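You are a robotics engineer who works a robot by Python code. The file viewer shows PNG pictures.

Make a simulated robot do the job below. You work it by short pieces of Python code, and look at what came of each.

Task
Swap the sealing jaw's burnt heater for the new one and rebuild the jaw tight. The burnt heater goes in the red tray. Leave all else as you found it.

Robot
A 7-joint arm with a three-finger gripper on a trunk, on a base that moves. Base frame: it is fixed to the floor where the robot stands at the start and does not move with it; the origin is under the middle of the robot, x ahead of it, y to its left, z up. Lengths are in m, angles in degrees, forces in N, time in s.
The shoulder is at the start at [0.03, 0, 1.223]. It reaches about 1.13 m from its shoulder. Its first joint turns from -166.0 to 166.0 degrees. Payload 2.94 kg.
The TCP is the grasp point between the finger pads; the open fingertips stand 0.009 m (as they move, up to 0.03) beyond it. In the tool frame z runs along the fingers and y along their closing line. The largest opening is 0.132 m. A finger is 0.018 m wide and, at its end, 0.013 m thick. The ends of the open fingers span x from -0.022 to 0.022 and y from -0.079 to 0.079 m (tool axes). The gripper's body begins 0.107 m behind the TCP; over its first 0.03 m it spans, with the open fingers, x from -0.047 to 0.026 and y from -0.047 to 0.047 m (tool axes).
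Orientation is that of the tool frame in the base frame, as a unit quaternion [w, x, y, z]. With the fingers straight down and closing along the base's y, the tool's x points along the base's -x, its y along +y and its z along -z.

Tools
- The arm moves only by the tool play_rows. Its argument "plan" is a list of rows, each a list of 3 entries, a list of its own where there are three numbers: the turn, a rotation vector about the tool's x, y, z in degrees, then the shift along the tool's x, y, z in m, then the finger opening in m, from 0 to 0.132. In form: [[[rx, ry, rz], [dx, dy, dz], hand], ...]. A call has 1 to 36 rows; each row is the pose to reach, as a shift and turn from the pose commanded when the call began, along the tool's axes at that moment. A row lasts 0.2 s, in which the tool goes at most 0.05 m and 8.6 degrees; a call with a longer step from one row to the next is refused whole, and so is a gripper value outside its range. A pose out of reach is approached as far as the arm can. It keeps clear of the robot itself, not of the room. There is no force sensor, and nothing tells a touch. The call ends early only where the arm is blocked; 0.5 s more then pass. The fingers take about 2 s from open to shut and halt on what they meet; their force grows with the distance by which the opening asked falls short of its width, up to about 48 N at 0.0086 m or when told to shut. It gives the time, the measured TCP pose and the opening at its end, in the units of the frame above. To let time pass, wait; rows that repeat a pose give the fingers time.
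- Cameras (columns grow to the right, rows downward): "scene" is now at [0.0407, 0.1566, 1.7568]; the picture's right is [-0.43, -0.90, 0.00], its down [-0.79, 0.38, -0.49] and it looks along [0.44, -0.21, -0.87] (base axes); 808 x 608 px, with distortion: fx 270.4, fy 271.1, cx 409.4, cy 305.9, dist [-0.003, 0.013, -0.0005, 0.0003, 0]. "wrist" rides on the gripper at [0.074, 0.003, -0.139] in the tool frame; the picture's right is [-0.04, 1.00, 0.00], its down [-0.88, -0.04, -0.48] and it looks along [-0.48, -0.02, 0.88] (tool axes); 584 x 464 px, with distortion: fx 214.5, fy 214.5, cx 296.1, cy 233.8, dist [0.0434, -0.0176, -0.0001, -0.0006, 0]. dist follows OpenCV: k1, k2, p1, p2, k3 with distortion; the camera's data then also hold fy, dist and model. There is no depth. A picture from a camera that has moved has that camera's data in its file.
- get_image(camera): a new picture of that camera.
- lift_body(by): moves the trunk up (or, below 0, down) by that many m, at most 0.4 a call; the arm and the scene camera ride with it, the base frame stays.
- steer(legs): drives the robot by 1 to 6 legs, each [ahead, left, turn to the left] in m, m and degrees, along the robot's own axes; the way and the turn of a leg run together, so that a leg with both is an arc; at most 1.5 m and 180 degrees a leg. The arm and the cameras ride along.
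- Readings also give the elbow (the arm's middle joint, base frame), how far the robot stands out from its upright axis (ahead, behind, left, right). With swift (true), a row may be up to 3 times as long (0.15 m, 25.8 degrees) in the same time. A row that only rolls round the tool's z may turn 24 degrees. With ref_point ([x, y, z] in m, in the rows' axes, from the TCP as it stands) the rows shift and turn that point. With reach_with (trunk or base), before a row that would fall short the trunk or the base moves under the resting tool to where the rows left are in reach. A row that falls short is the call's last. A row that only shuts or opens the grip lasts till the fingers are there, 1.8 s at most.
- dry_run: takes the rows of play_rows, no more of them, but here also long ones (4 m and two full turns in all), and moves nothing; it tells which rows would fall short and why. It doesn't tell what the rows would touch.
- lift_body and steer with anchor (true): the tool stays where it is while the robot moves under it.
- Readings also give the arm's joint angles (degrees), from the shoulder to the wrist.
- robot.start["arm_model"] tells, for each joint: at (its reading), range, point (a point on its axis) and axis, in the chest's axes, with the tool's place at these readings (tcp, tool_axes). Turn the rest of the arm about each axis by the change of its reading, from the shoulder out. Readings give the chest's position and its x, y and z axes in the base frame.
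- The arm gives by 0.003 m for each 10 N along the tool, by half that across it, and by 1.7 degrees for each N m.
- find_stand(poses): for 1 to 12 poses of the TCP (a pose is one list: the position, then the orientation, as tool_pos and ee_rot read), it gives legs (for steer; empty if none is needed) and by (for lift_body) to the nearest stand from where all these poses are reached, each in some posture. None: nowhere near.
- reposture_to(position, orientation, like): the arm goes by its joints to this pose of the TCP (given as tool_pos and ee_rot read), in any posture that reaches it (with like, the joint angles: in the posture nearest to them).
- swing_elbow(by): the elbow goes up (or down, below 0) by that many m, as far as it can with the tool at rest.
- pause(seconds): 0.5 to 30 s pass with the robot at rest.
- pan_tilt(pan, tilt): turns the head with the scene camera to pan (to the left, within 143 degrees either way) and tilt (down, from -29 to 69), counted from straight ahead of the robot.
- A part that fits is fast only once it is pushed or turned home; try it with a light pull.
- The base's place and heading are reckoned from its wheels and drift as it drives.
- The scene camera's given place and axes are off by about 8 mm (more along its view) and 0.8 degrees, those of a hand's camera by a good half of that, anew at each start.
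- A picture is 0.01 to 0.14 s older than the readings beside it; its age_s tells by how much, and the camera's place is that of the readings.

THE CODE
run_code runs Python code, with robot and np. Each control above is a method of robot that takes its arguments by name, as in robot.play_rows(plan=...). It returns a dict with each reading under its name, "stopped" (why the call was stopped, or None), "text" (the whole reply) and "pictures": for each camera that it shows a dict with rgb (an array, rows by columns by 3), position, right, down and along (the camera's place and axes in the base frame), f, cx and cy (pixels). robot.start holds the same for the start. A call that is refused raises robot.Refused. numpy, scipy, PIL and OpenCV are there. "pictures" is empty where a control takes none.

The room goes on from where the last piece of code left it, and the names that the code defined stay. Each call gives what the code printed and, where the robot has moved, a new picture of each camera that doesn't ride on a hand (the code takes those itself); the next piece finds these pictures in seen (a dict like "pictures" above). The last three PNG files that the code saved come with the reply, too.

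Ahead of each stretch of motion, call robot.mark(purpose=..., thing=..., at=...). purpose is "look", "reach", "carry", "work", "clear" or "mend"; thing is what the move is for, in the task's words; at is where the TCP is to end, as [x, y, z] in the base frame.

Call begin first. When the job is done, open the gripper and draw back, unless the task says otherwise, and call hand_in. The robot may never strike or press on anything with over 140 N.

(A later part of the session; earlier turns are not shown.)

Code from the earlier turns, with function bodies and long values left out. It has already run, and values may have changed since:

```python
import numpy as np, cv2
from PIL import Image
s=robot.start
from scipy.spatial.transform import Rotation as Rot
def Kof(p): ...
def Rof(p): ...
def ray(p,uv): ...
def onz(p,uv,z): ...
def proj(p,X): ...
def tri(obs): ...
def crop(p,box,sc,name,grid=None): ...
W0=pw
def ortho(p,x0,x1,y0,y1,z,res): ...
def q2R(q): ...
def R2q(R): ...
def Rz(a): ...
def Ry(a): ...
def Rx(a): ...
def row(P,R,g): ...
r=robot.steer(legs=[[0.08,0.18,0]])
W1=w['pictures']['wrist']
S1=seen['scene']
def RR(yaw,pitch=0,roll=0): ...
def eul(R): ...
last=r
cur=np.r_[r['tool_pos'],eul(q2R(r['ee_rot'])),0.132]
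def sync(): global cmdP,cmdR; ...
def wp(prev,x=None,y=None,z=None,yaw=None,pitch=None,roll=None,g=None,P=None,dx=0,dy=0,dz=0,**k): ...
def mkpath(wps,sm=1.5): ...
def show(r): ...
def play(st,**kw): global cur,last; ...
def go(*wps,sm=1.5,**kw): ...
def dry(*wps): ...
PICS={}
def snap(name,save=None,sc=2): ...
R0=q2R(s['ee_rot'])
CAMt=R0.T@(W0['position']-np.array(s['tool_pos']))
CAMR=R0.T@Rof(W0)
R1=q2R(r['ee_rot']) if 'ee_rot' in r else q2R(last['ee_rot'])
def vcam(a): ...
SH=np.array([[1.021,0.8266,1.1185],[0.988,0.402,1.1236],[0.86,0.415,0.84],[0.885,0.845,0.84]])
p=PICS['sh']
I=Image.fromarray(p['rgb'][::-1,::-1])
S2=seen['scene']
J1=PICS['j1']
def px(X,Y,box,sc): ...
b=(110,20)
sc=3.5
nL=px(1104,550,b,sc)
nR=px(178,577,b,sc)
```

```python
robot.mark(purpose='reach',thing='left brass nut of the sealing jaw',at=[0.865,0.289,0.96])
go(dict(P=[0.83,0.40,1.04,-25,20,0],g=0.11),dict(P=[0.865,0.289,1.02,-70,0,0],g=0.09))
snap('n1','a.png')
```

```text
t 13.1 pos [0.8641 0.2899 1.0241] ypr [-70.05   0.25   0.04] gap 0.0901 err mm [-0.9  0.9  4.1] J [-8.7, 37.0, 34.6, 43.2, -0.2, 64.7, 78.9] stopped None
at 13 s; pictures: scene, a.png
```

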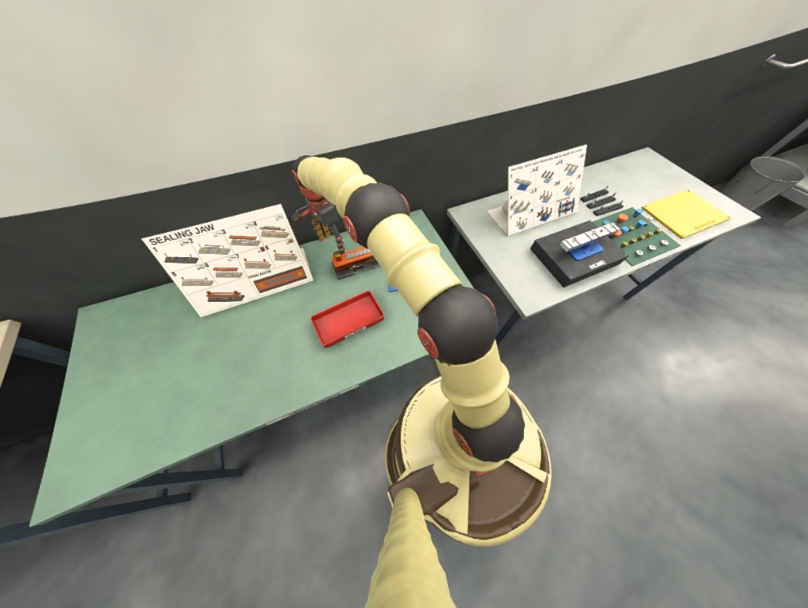

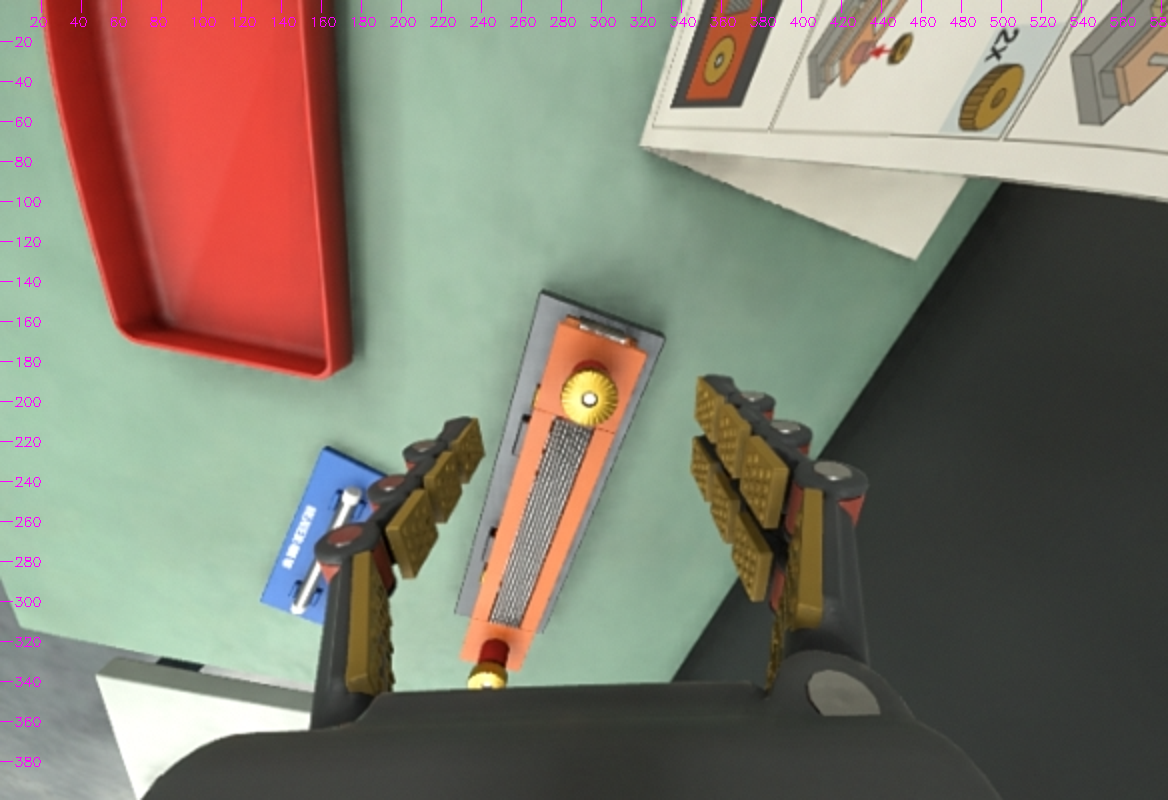

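```python
N1=PICS['n1']
print(tri([(J1,nL),(N1,(294,199))]))
go(dict(P=[0.865,0.289,0.985,-155,0,0],g=0.055))
snap('n2','a.png')
crop(PICS['n2'],(200,150,390,310),6,'b.png',grid=10)
crop(PICS['n1'],(220,130,350,350),5,'c.png',grid=10)
```

```text
(array([0.8631, 0.2867, 0.9439]), [array([ 2.2, -2.1]), array([1.3, 1.9])])
t 17.1 pos [0.8632 0.2905 0.9874] ypr [-155.04   -0.34    0.07] gap 0.0553 err mm [-1.8  1.5  2.4] J [-8.6, 39.1, 34.6, 44.4, 0.1, 61.3, 163.7] stopped None
at 17 s; pictures: scene, a.png, b.png, c.png
```

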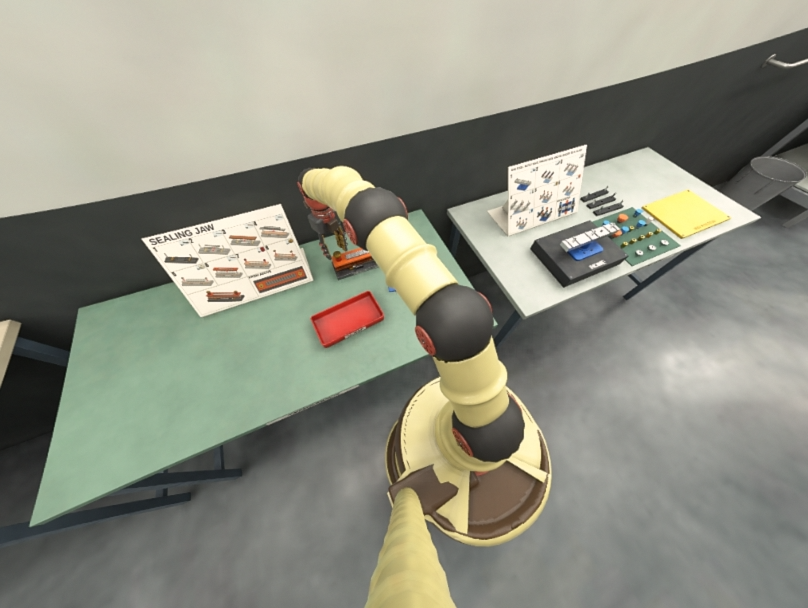

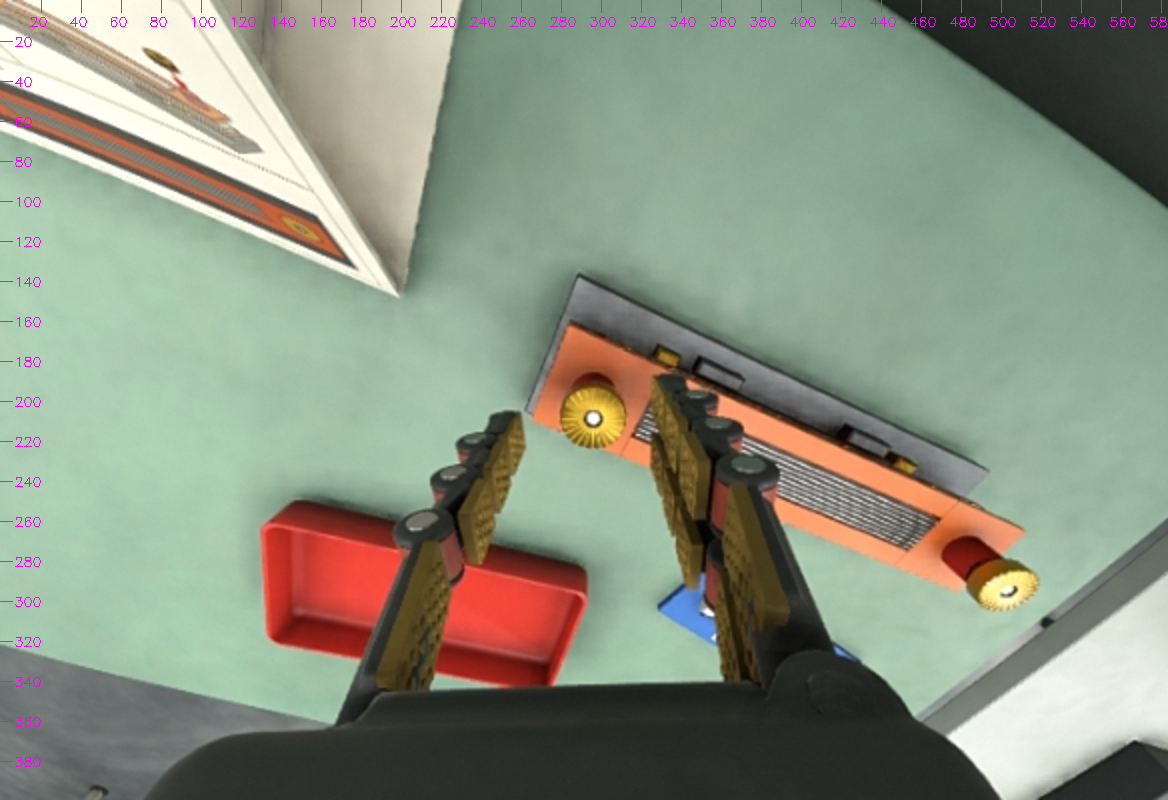

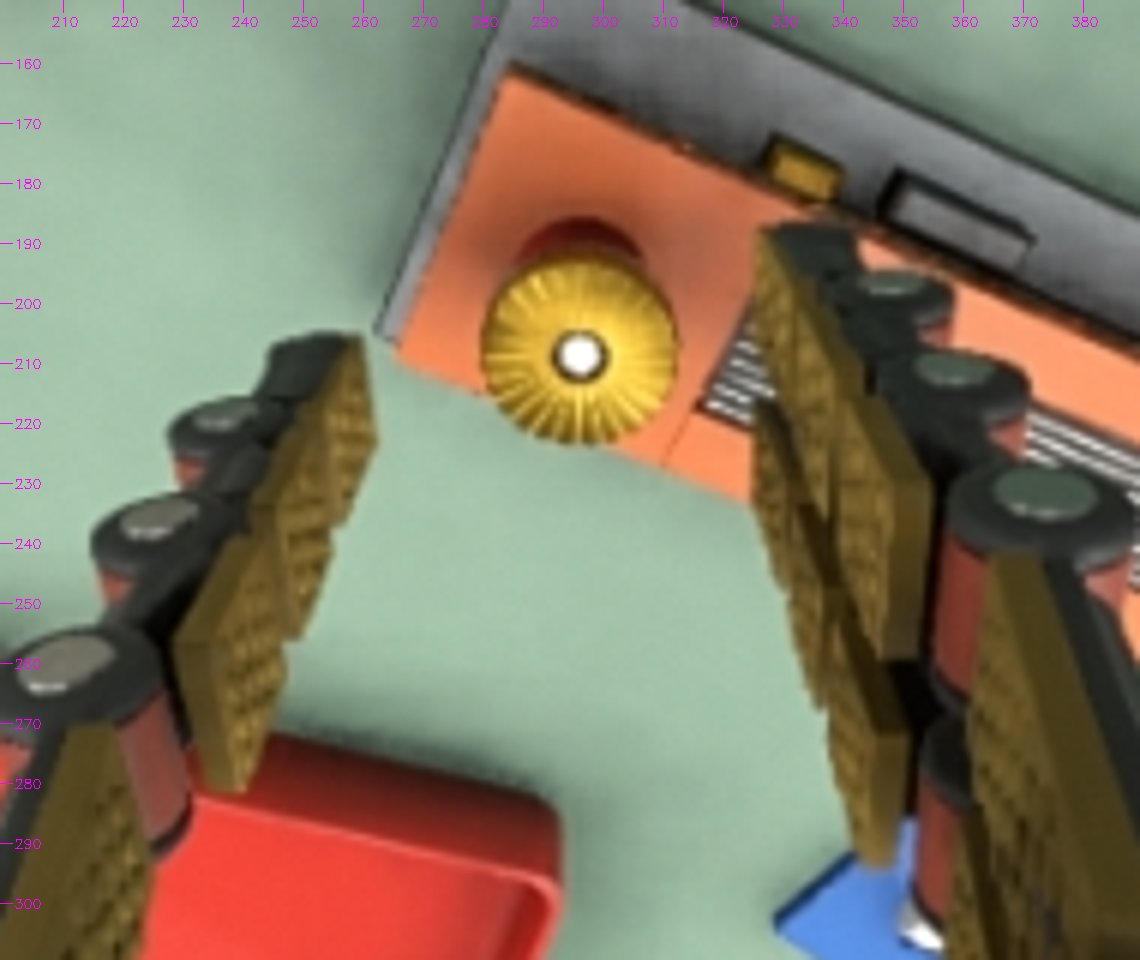

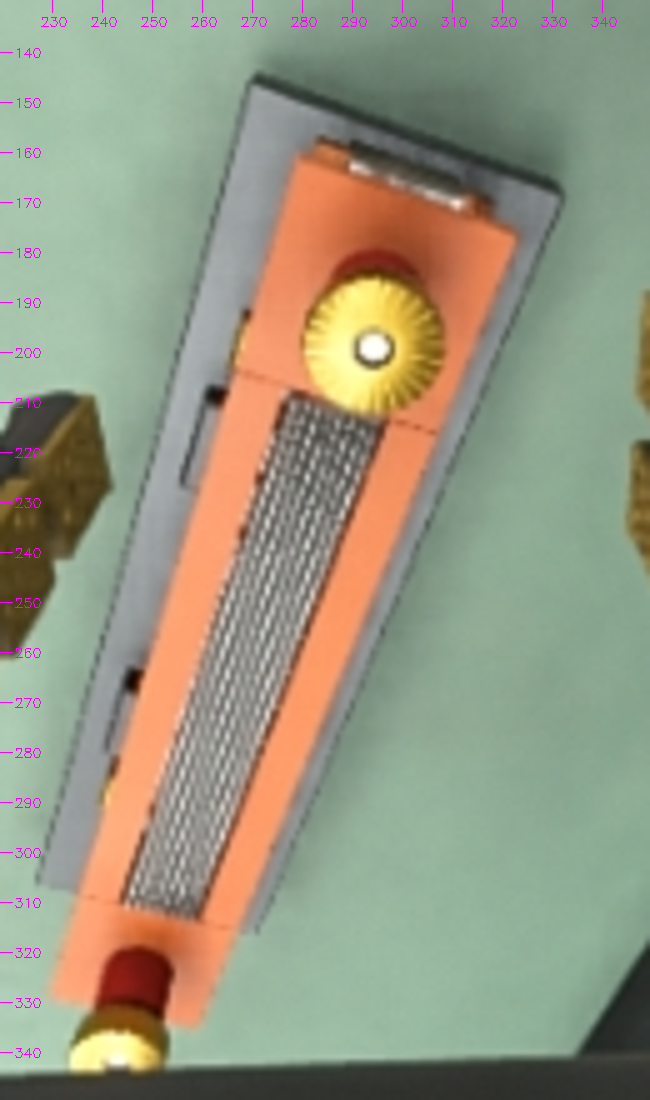

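```python
crop(PICS['n2'],(420,210,530,315),10,'a.png',grid=10)
crop(PICS['n2'],(180,120,330,240),8,'b.png',grid=10)
crop(PICS['j1'],(120,70,220,205),8,'c.png',grid=10)
```

```text
at 17 s; pictures: a.png, b.png, c.png
```

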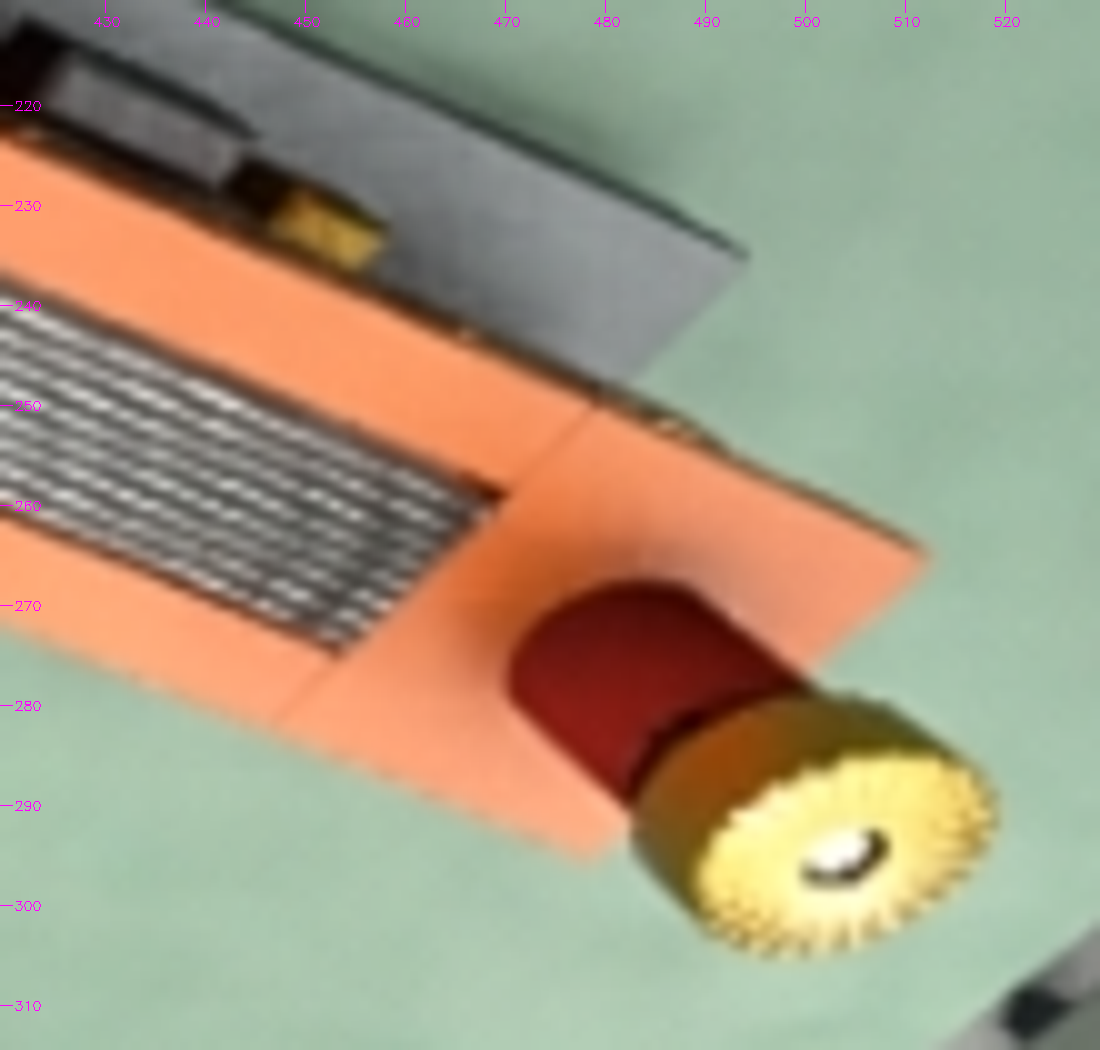

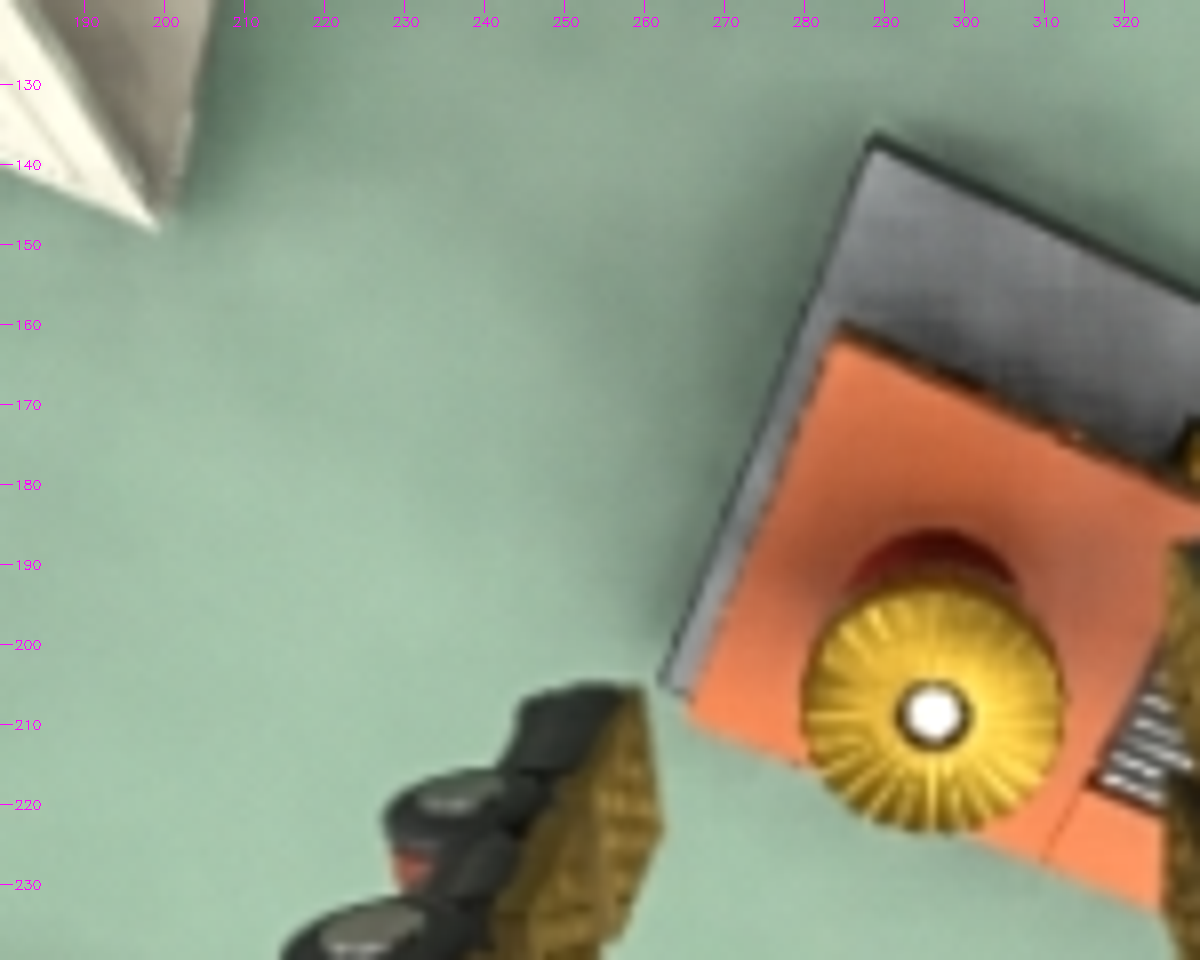

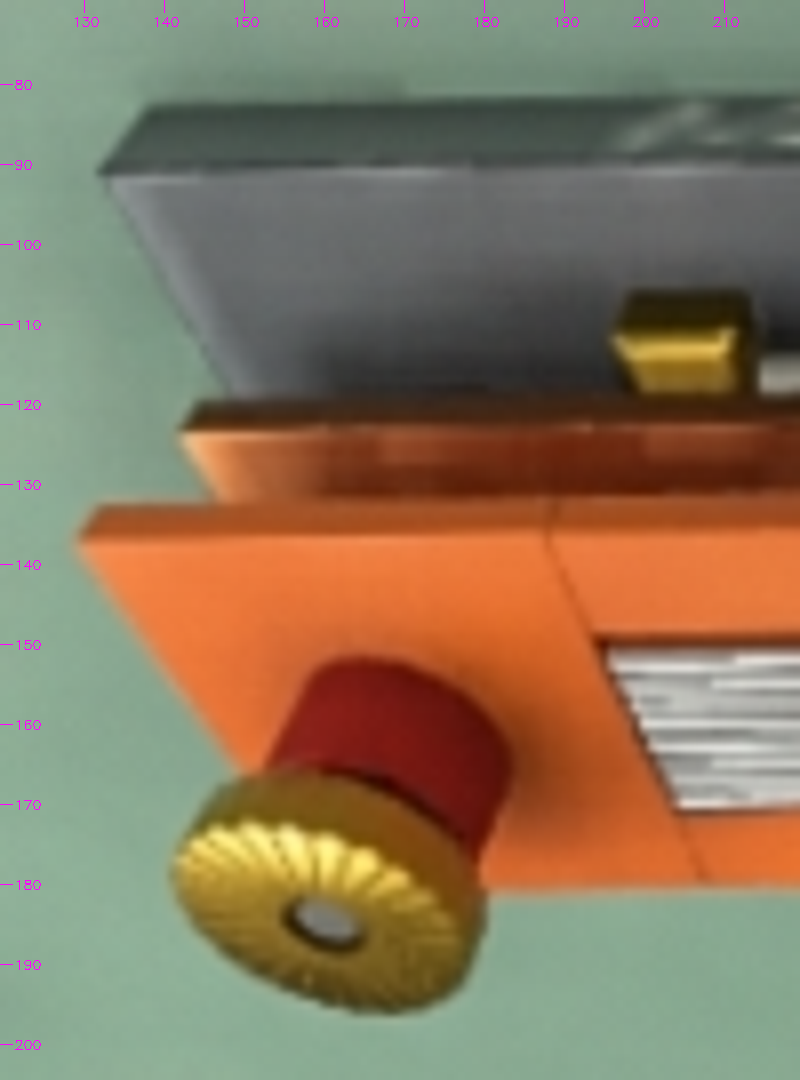

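```python
crop(PICS['j1'],(360,65,470,200),8,'a.png',grid=10)
crop(PICS['n1'],(110,200,230,330),8,'b.png',grid=10)
crop(PICS['j1'],(0,0,584,464),2,'c.png',grid=20)
```

```text
at 17 s; pictures: a.png, b.png, c.png
```

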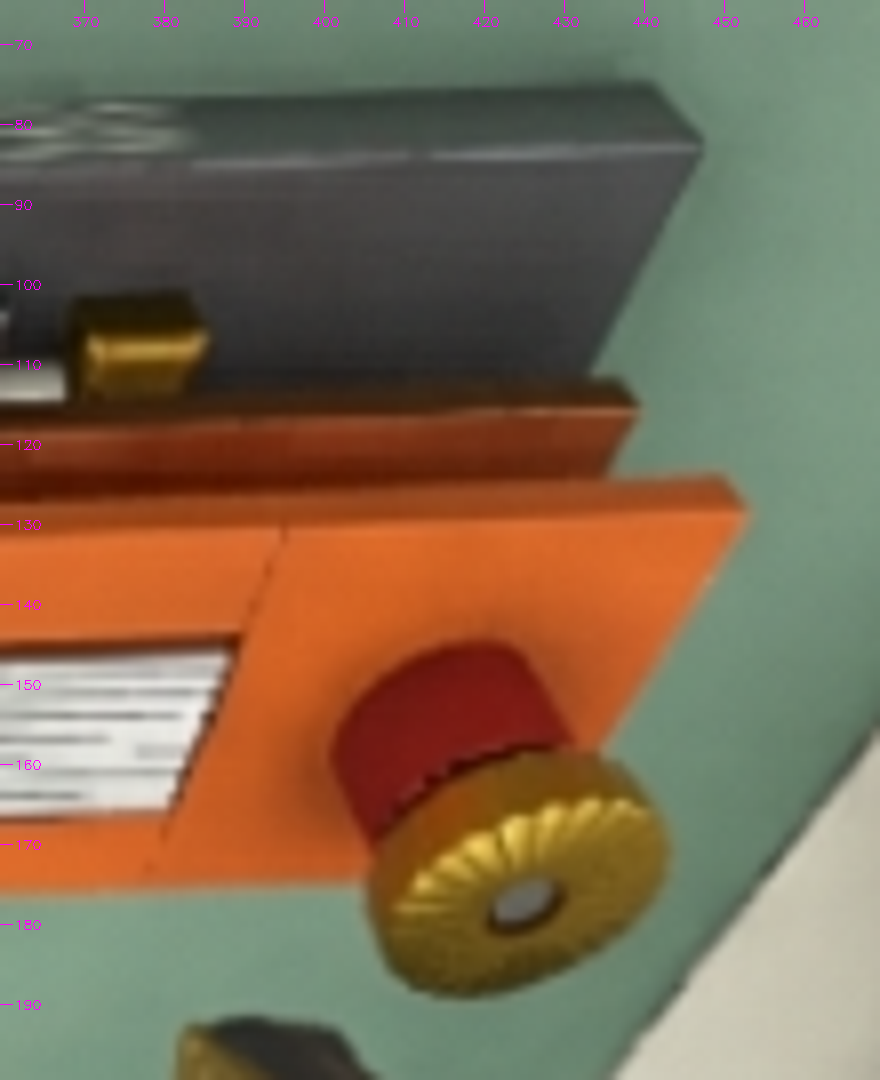

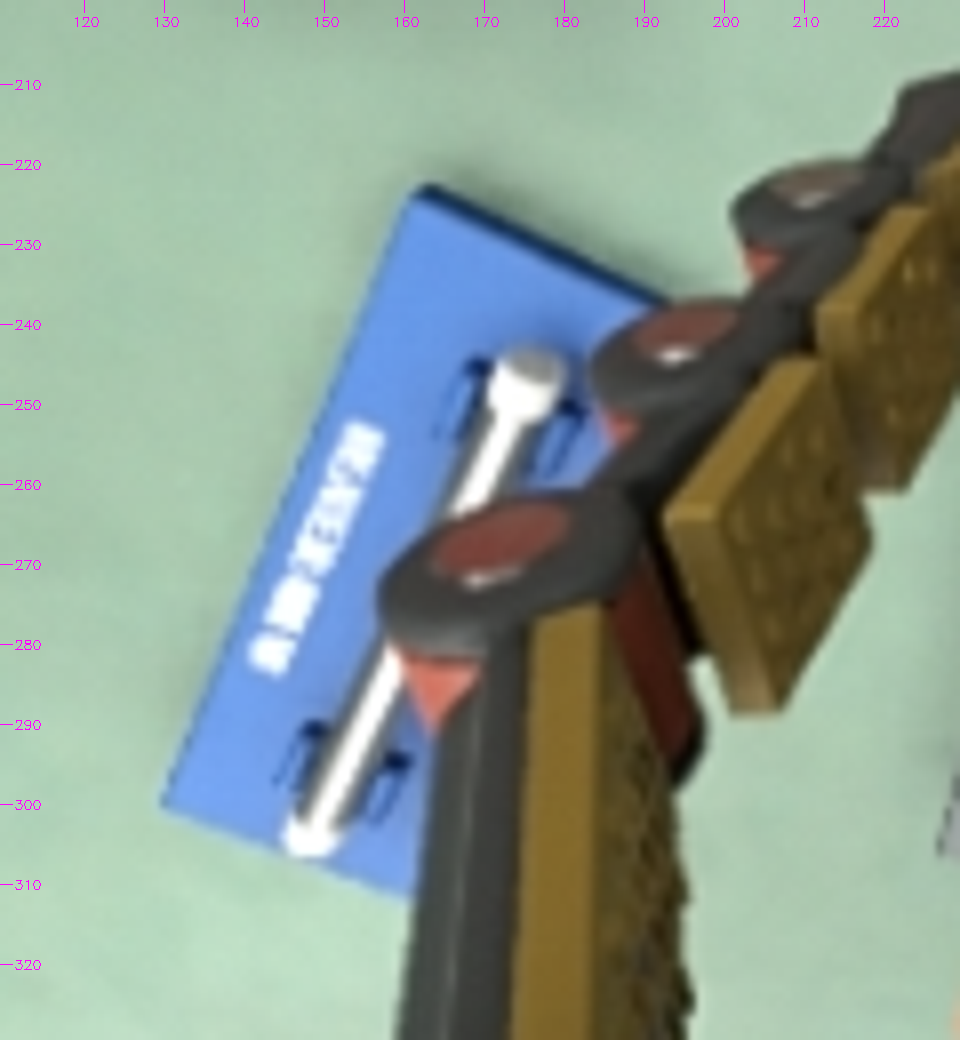

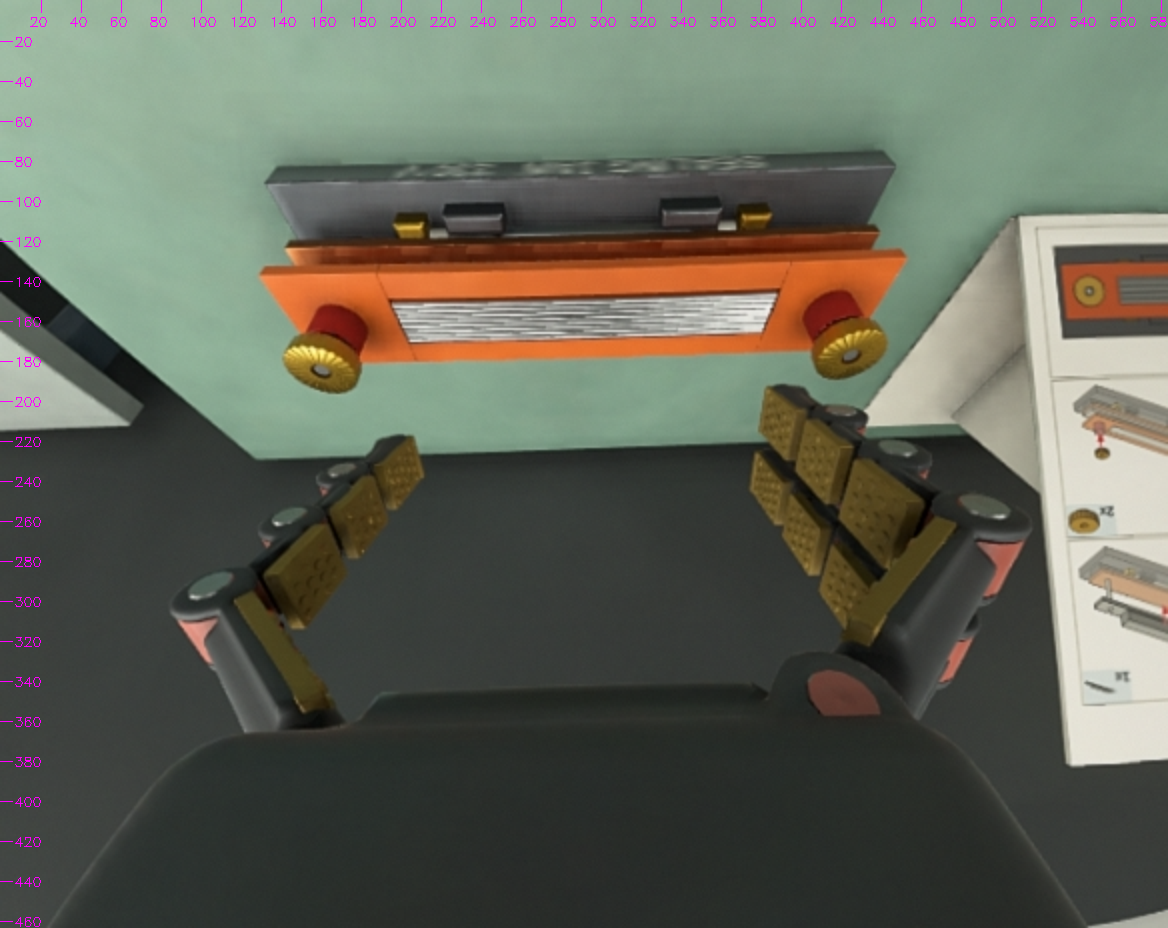

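```python
from scipy.optimize import least_squares
W1['tcp']=np.array([0.5193,-0.1298,1.0029]); W1['R']=q2R([-0.001,0,1,-0.001]); W1['cmd']=np.array([0.5193,-0.1298,1.0029,0,-0.1146,-0.1146,0.132]); PICS['w1']=W1
ms=[(p['R'].T@(p['position']-p['tcp']),p['R'].T@Rof(p)) for p in PICS.values()]
for a,b in ms: print(a,Rot.from_matrix(ms[0][1].T@b).as_rotvec(degrees=True))
CAMt=np.mean([a for a,b in ms],0); CAMR=Rot.from_matrix([b for a,b in ms]).mean().as_matrix()
OBS=[]
def add(pic,box,sc,**k):
    for n,(X,Y) in k.items(): OBS.append((pic,n,np.array(px(X,Y,box,sc))))
add('j1',(360,65),8,sL=(524,901),gNL=(750,511),hNL=(722,476),cNL=(641,408),dNL=(618,378),bNL=(705,147),tNL=(652,82),wNL=(242,634),wFL=(170,811))
add('j1',(120,70),8,sR=(325,918),gNR=(76,541),hNR=(98,506),cNR=(178,432),dNR=(199,402),bNR=(97,175),tNR=(148,104),wNR=(594,636),wFR=(675,813))
add('n1',(220,130),5,sL=(374,347),gNL=(298,156),gFL=(518,236),gNR=(49,996),gFR=(200,1027),bNL=(250,80),bFL=(565,196),bNR=(35,882),bFR=(256,935),wNR=(123,906),wFR=(200,921),cNL=(316,141),cFL=(495,206))
add('n2',(180,120),8,sL=(933,714),gFL=(836,338),gNL=(686,718),bFL=(871,146),bNL=(662,688),wNL=(1085,790))
add('n2',(420,210),10,sR=(843,855),gFR=(934,557),gNR=(588,866),bFR=(750,259),wFR=(510,494),wNR=(338,659))
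add('w1',(500,340),12,sL=(680,592),gNL=(712,230),hNL=(660,183))
add('w1',(0,0),2,bNL=(1080,659),tNL=(1070,645),tNR=(745,643))
JP0=dict(cx=0.858,cy=0.163,yaw=-1.5,su=0.125,sz=0.944,gu=0.15,gv=0.026,gz=0.908,hz=0.902,wu=0.095,wv=0.013,cu=0.15,cv=0.024,cz=0.882,dz=0.876,bu=0.155,bv=0.042,bz=0.86,tz=0.845)
def J2W(J,u,v,z): return np.array([J['cx'],J['cy'],0])+Rz(J['yaw'])@np.array([v,u,z])
def jpt(J,n):
    if n[0]=='s': return J2W(J,J['su']*(1 if n[1]=='L' else -1),0,J['sz'])
    u,v,z={'g':('gu','gv','gz'),'h':('gu','gv','hz'),'w':('wu','wv','gz'),'c':('cu','cv','cz'),'d':('cu','cv','dz'),'b':('bu','bv','bz'),'t':('bu','bv','tz')}[n[0]]
    return J2W(J,J[u]*(1 if n[2]=='L' else -1),J[v]*(1 if n[1]=='F' else -1),J[z])
def rv(a): return Rot.from_rotvec(a,degrees=True).as_matrix()
def mkcam(P,R,m):
    C=R@CAMR@rv(m[3:]); d={k:W0[k] for k in ['f','fy','cx','cy','dist']}
    d.update(position=P+R@(CAMt+m[:3]*1e-3),right=C[:,0],down=C[:,1],along=C[:,2]); return d
def BA(verbose=True):
    names=sorted(set(o[0] for o in OBS)); keys=list(JP0)
    def unpack(x):
        m=x[:6]; J={k:JP0[k]+x[6+i]*(1 if k=='yaw' else 1e-3) for i,k in enumerate(keys)}
        e=x[6+len(keys):].reshape(-1,6); return m,J,e
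    def res(x):
        m,J,e=unpack(x); out=[m[:3]/3,m[3:]/0.45,(e[:,:3]/0.6).ravel(),(e[:,3:]/0.2).ravel(),x[6:6+len(keys)]/30]
        for i,n in enumerate(names):
            p=PICS[n]; c=mkcam(p['tcp']+e[i,:3]*1e-3,rv(e[i,3:])@p['R'],m)
            o=[a for a in OBS if a[0]==n]
            out.append(((proj(c,[jpt(J,a[1]) for a in o])-np.array([a[2] for a in o]))/0.4).ravel())
        return np.concatenate(out)
    sol=least_squares(res,np.zeros(6+len(keys)+6*len(names)),loss='soft_l1',f_scale=2)
    m,J,e=unpack(sol.x); sd=np.sqrt(np.diag(np.linalg.inv(sol.jac.T@sol.jac)))
    for i,n in enumerate(names):
        p=PICS[n]; p['cam']=mkcam(p['tcp']+e[i,:3]*1e-3,rv(e[i,3:])@p['R'],m); p['e']=e[i]
        o=[a for a in OBS if a[0]==n]; rr=proj(p['cam'],[jpt(J,a[1]) for a in o])-np.array([a[2] for a in o])
        if verbose: print(n,'e',e[i].round(2),'rms',np.sqrt((rr**2).mean()).round(2),[(a[1],q.round(1).tolist()) for a,q in zip(o,rr) if abs(q).max()>0.9])
    print('mount',m.round(2),'sd',sd[:6].round(2)); print({k:round(float(v),4) for k,v in J.items()}); print(dict(zip(keys,sd[6:].round(1).tolist())))
    return m,J
MNT,JAW=BA()
print(jpt(JAW,'sL'),jpt(JAW,'sR'))
```

```text
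[ 0.075  0.004 -0.14 ] [0. 0. 0.]
[ 0.0732  0.0025 -0.1392] [0.0577 0.0789 0.04  ]
[ 0.075   0.0021 -0.1376] [0.146  0.1634 0.1824]
[ 0.0722  0.0032 -0.1402] [-0.0384  0.1433  0.0231]
[ 0.0741  0.0025 -0.1393] [0.0936 0.3076 0.0646]
j1 e [-0.34  0.06  0.3  -0.08  0.   -0.13] rms 0.23 []
n1 e [ 0.13  0.08 -0.35 -0.   -0.1   0.02] rms 0.26 []
n2 e [ 0.02 -0.03 -0.14  0.01 -0.08  0.05] rms 0.25 []
w1 e [ 0.17 -0.11  0.17 -0.05 -0.08 -0.08] rms 0.74 [('bNL', [1.0, -0.5]), ('tNL', [-2.1, -0.7])]
mount [ 0.63  4.25 -3.02 -0.25 -0.26  0.2 ] sd [0.89 0.73 2.06 0.16 0.14 0.17]
{'cx': 0.8621, 'cy': 0.163, 'yaw': -1.7841, 'su': 0.1255, 'sz': 0.9479, 'gu': 0.1501, 'gv': 0.0269, 'gz': 0.9134, 'hz': 0.906, 'wu': 0.0966, 'wv': 0.0135, 'cu': 0.1498, 'cv': 0.024, 'cz': 0.8858, 'dz': 0.8786, 'bu': 0.1546, 'bv': 0.0444, 'bz': 0.8644, 'tz': 0.848}
{'cx': 0.6, 'cy': 0.5, 'yaw': 0.2, 'su': 0.5, 'sz': 2.2, 'gu': 0.6, 'gv': 0.2, 'gz': 2.3, 'hz': 2.3, 'wu': 0.4, 'wv': 0.2, 'cu': 0.6, 'cv': 0.3, 'cz': 2.4, 'dz': 2.4, 'bu': 0.6, 'bv': 0.3, 'bz': 2.4, 'tz': 2.4}
[0.866  0.2884 0.9479] [0.8582 0.0375 0.9479]
at 17 s; pictures: none, as the robot has not moved
```

```python
def two(p,b1,b2,sc,name):
    a=crop(p,b1,sc,'t.png',grid=10); b=crop(p,b2,sc,'t.png',grid=10); Image.fromarray(np.hstack([a,b])).save(name)
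    import os; os.remove('t.png')
two(PICS['w1'],(170,180,230,270),(360,180,420,270),10,'a.png')
two(PICS['n1'],(200,180,260,270),(330,180,390,270),10,'b.png')
two(PICS['n2'],(220,180,280,270),(310,180,370,270),10,'c.png')
def tcam(m=None): return mkcam(np.zeros(3),np.eye(3),MNT if m is None else m)
print(proj(tcam(),[[0.009,-0.066,0.009],[-0.009,-0.066,0.009],[0.022,0.066,0.009],[0.004,0.066,0.009],[-0.004,0.066,0.009],[-0.022,0.066,0.009]]))
```

```text
[[205.6562 218.187 ]
 [211.2796 238.4933]
 [381.412  193.9958]
 [377.9841 216.7633]
 [376.5938 226.1156]
 [373.723  245.6666]]
at 17 s; pictures: a.png, b.png, c.png
```

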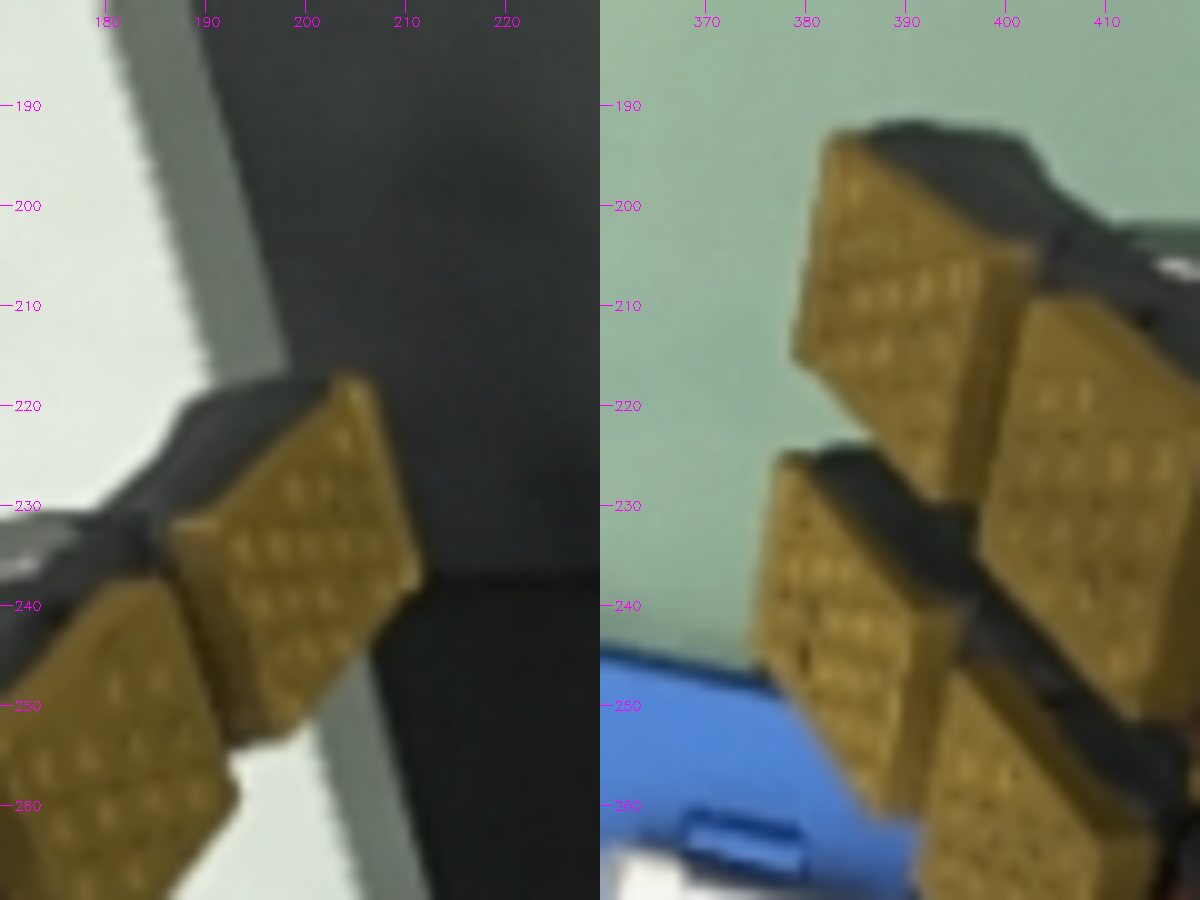

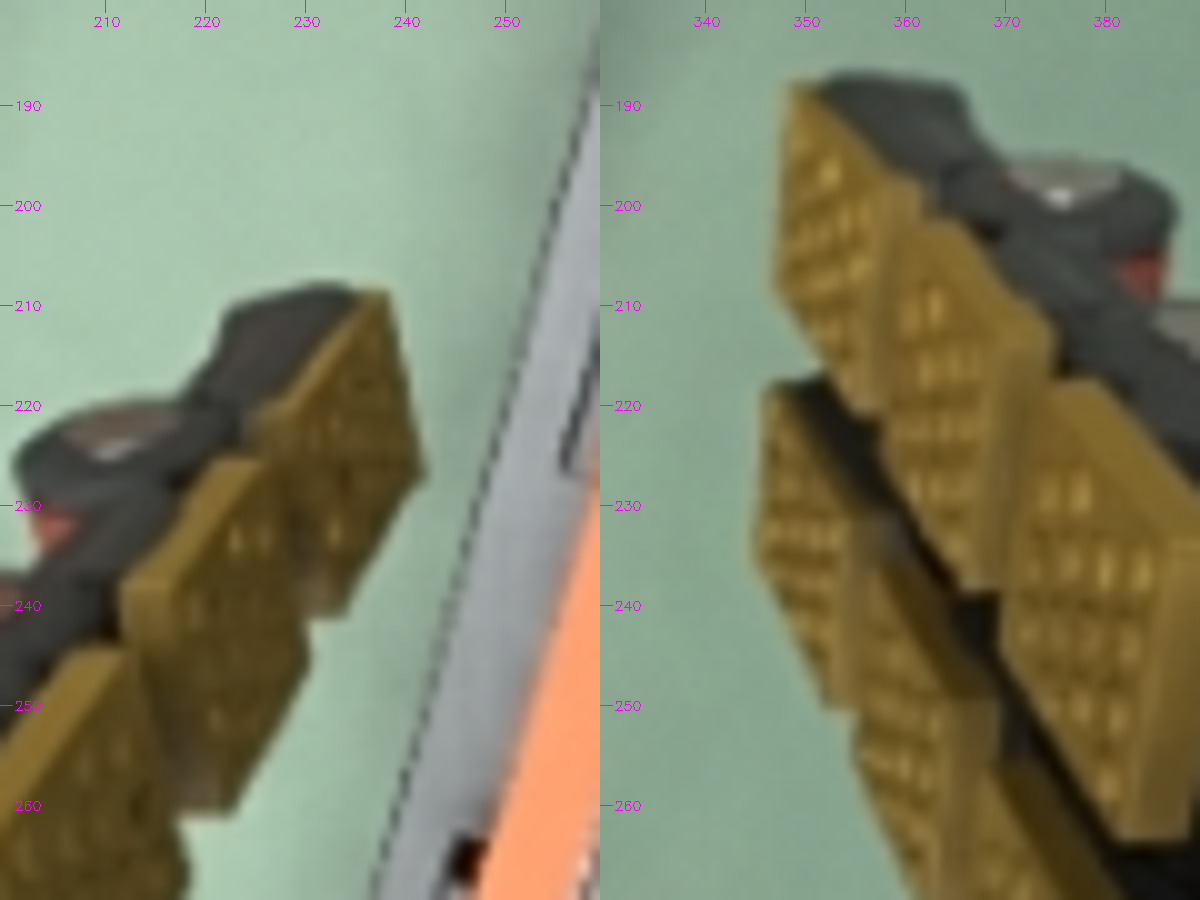

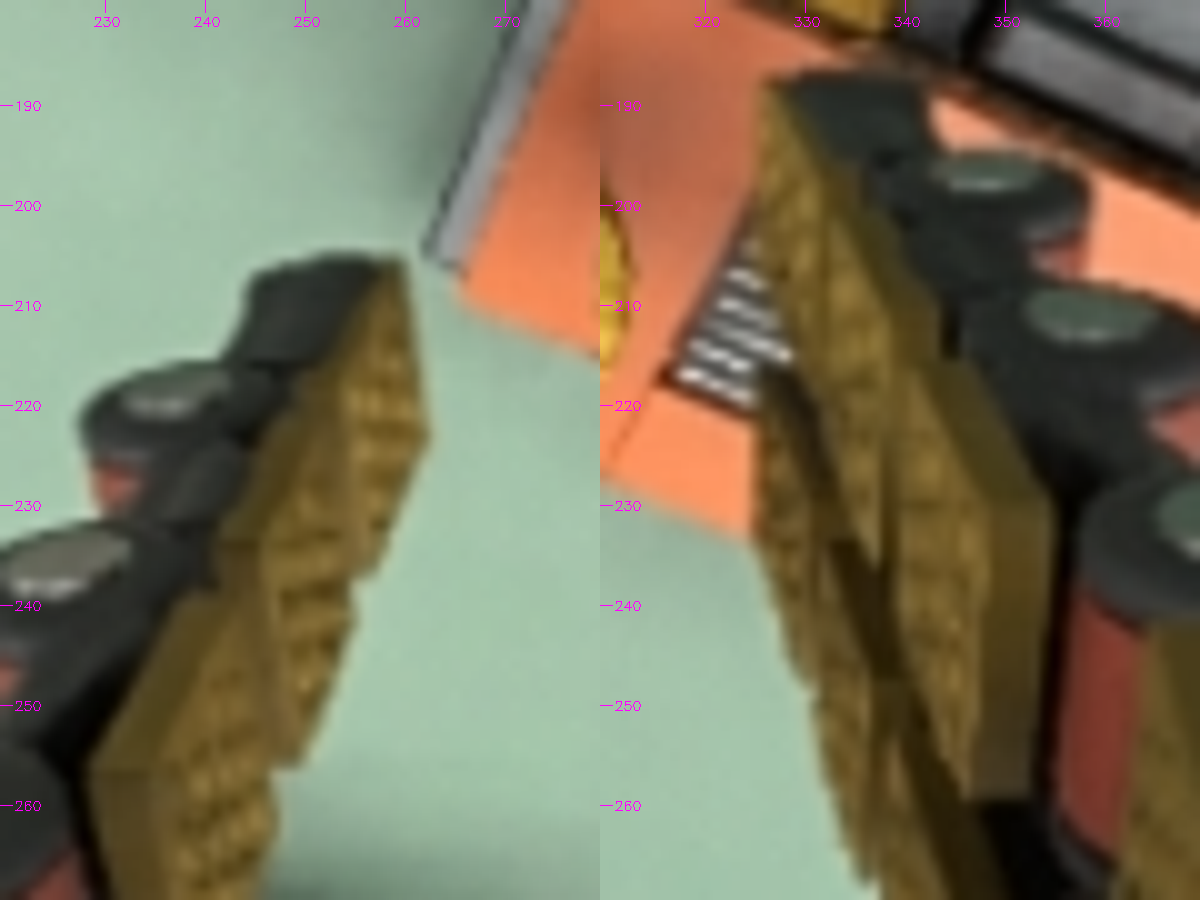

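```python
FX=[(0.009,-1),(-0.009,-1),(0.022,1),(0.004,1),(-0.004,1),(-0.022,1)]
FOBS=[(0.132,[(206.5,216.7),(211.8,238),(382.2,192.6),(378.5,215.2),(377,224.7),(374.3,244.5)]),
(0.0901,[(238,208.4),(242.2,227.2),(348.4,187.7),(346.4,208.5),(345.9,217.8),(344.4,235)]),
(0.0553,[(260,205.2),(262.4,222.8),(325.8,187.2),None,(324.8,216),(324.3,233)])]
def fpts(g,z,o=0): return np.array([[x,sg*(g/2+o),z] for x,sg in FX])
def BA(verbose=True):
    names=sorted(set(o[0] for o in OBS)); keys=list(JP0); nk=len(keys); nf=len(FOBS)+1
    def unpack(x):
        m=x[:6]; J={k:JP0[k]+x[6+i]*(1 if k=='yaw' else 1e-3) for i,k in enumerate(keys)}
        return m,J,x[6+nk:6+nk+nf],x[6+nk+nf:].reshape(-1,6)
    def base(p):
        P2=p['position']-p['R']@CAMt; R2=Rof(p)@CAMR.T
        return (p['tcp']+P2)/2,Rot.from_matrix([p['R'],R2]).mean().as_matrix()
    B={n:base(PICS[n]) for n in names}
    def res(x):
        m,J,f,e=unpack(x); out=[m[:3]/3,m[3:]/0.45,(e[:,:3]/0.6).ravel(),(e[:,3:]/0.15).ravel(),x[6:6+nk]/30,[(f[0]-9)/0.7,f[-1]/0.5]]
        for i,(g,uv) in enumerate(FOBS):
            pp=proj(tcam(m),fpts(g,f[i]*1e-3,f[-1]*1e-3)); out+= [(a-b)/0.6 for a,b in zip(pp,uv) if b is not None]
        for i,n in enumerate(names):
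            c=mkcam(B[n][0]+e[i,:3]*1e-3,rv(e[i,3:])@B[n][1],m)
            o=[a for a in OBS if a[0]==n]
            out.append(((proj(c,[jpt(J,a[1]) for a in o])-np.array([a[2] for a in o]))/0.4).ravel())
        return np.concatenate(out)
    sol=least_squares(res,np.zeros(6+nk+nf+6*len(names)),loss='soft_l1',f_scale=2)
    m,J,f,e=unpack(sol.x); sd=np.sqrt(np.diag(np.linalg.inv(sol.jac.T@sol.jac)))
    for i,n in enumerate(names):
        p=PICS[n]; p['P']=B[n][0]+e[i,:3]*1e-3; p['Rt']=rv(e[i,3:])@B[n][1]; p['cam']=mkcam(p['P'],p['Rt'],m)
        o=[a for a in OBS if a[0]==n]; rr=proj(p['cam'],[jpt(J,a[1]) for a in o])-np.array([a[2] for a in o])
        if verbose: print(n,'e',e[i].round(2),'P-cmd',((p['P']-p['cmd'][:3])*1e3).round(1),(eul(p['Rt'])-p['cmd'][3:6]).round(2),'rms',np.sqrt((rr**2).mean()).round(2),[(a[1],q.round(1).tolist()) for a,q in zip(o,rr) if abs(q).max()>0.9])
    print('mount',m.round(2),'sd',sd[:6].round(2),'tips',f.round(1),sd[6+nk:6+nk+nf].round(1)); print({k:round(float(v),4) for k,v in J.items()})
    return m,J
MNT,JAW=BA()
print(jpt(JAW,'sL'),jpt(JAW,'sR'))
def circ(c,r,n=72):
    a=np.linspace(0,2*np.pi,n+1); return np.c_[c[0]+r*np.cos(a),c[1]+r*np.sin(a),np.full(n+1,c[2])]
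def over(p,cam,box,sc,lines,name=None,grid=10):
    a=crop(p,box,sc,'/tmp/t.png',grid)
    cols=[(0,255,255),(0,0,255),(255,0,255),(0,255,0),(255,255,0),(255,255,255)]
    for i,L in enumerate(lines):
        uv=(proj(cam,L)-np.array(box[:2])+0.5)*sc
        if len(uv)==1: cv2.drawMarker(a,tuple(int(t) for t in uv[0]),cols[i%6],cv2.MARKER_CROSS,12,1)
        else: cv2.polylines(a,[np.round(uv*16).astype(np.int32)],False,cols[i%6],1,cv2.LINE_AA,4)
    if name: Image.fromarray(a).save(name)
    return a
def nutlines(s):
    c=jpt(JAW,s); return [circ(c,0.015),circ(c-[0,0,0.010],0.015),circ([c[0],c[1],JAW['gz']],0.012),circ(c,0.004)]
a=over(PICS['n2'],PICS['n2']['cam'],(460,255,530,315),10,nutlines('sR'))
b=over(PICS['j1'],PICS['j1']['cam'],(135,140,205,200),10,nutlines('sR'))
Image.fromarray(np.hstack([a,b])).save('a.png')
```

```text
j1 e [-0.35 -0.05  0.31 -0.03  0.01 -0.09] P-cmd [-0.4  2.   2.7] [-0.21 -0.08  0.39] rms 0.23 []
n1 e [ 0.03 -0.08 -0.02 -0.09 -0.05  0.05] P-cmd [-1.4  1.2  3.3] [-0.04  0.31  0.09] rms 0.25 []
n2 e [ 0.2   0.11 -0.41  0.04 -0.09  0.03] P-cmd [-2.3  1.1  2.4] [ 0.01 -0.39  0.07] rms 0.26 []
w1 e [ 0.11  0.02  0.1  -0.04 -0.01  0.01] P-cmd [ 0.  -0.2  0.1] [ 0.05 -0.01  0.03] rms 0.74 [('bNL', [0.9, -0.5]), ('tNL', [-2.1, -0.6])]
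mount [ 0.37  3.95 -4.31 -0.29 -0.28  0.22] sd [0.5  0.42 0.86 0.14 0.12 0.1 ] tips [ 9.  25.5 31.2  0.4] [0.7 0.9 1.1 0.2]
{'cx': 0.861, 'cy': 0.163, 'yaw': -1.8111, 'su': 0.1254, 'sz': 0.9495, 'gu': 0.1499, 'gv': 0.0268, 'gz': 0.9151, 'hz': 0.9077, 'wu': 0.0964, 'wv': 0.0135, 'cu': 0.1496, 'cv': 0.0239, 'cz': 0.8875, 'dz': 0.8804, 'bu': 0.1544, 'bv': 0.0443, 'bz': 0.8662, 'tz': 0.8497}
[0.865  0.2883 0.9495] [0.8571 0.0377 0.9495]
at 17 s; pictures: t.png, a.png
```

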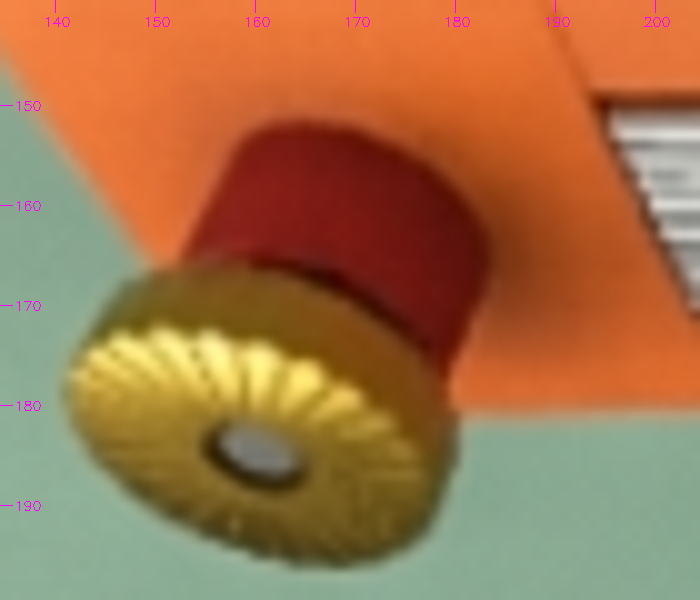

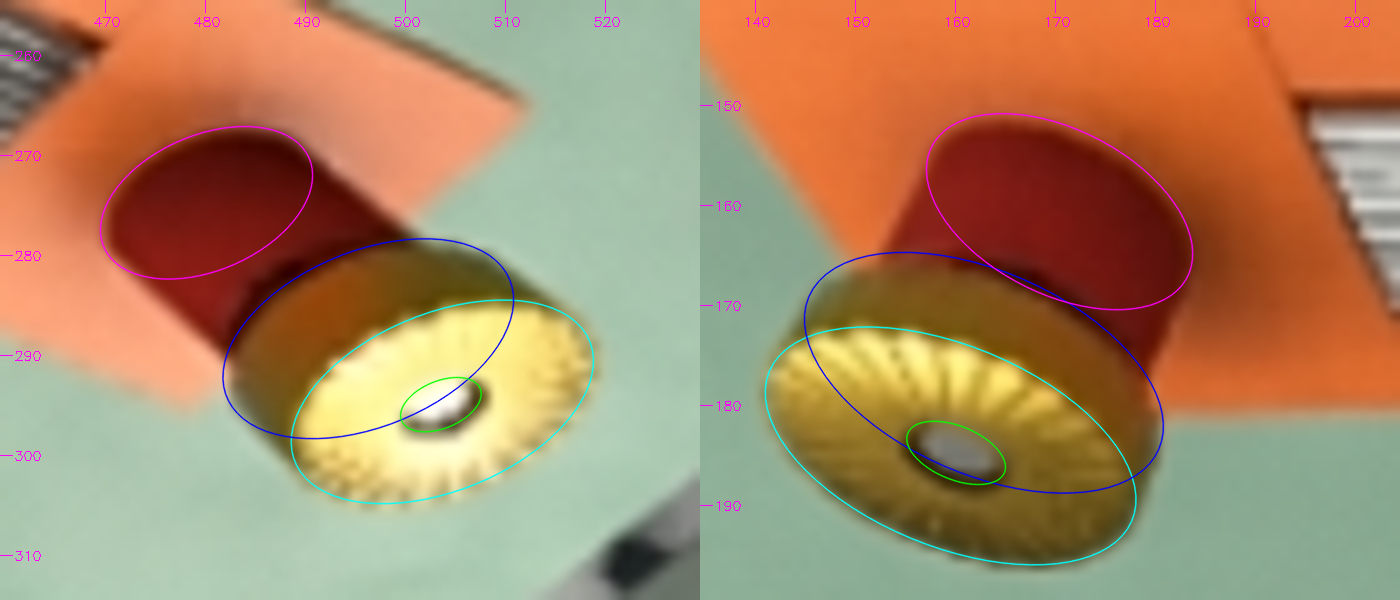

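```python
import os
if os.path.exists('t.png'): os.remove('t.png')
OFF=np.array([-0.0019,0.0011,0.0027])   # true minus commanded
SL=jpt(JAW,'sL'); SR=jpt(JAW,'sR')
def C(x,y,z): return list(np.array([x,y,z])-OFF)
def grip(g,n=1):
    a=cur.copy(); a[6]=g; return play([a]*n)
def snap(name,save=None,sc=2):
    p=robot.get_image(camera='wrist')['pictures']['wrist']
    p['tcp']=np.array(last['tool_pos']); p['R']=q2R(last['ee_rot']); p['cmd']=cur.copy(); p['gap']=last['finger_gap']
    P2=p['position']-p['R']@CAMt; R2=Rof(p)@CAMR.T
    p['P']=(p['tcp']+P2)/2; p['Rt']=Rot.from_matrix([p['R'],R2]).mean().as_matrix(); p['cam']=mkcam(p['P'],p['Rt'],MNT)
    PICS[name]=p
    if save: crop(p,(0,0,584,400),sc,save,grid=20)
    return p
robot.mark(purpose='reach',thing='left brass nut',at=[SL[0],SL[1],0.9695])
go(dict(P=C(SL[0],SL[1],0.9695),g=0.042,v=0.012))
p=snap('n3')
over(p,p['cam'],(240,170,350,260),9,nutlines('sL'),'a.png')
X=onz(tcam(),(296,215),0.0195); print(proj(tcam(),[0,0,0.0195]))
```

```text
t 18.1 pos [0.8659 0.2895 0.9691] ypr [-155.18    0.02    0.11] gap 0.0419 err mm [-1.   2.3  2.3] J [-8.5, 40.9, 34.5, 43.7, 0.0, 60.5, 163.6] stopped None
[[292.8761 218.431 ]]
at 18 s; pictures: scene, t.png, a.png
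```

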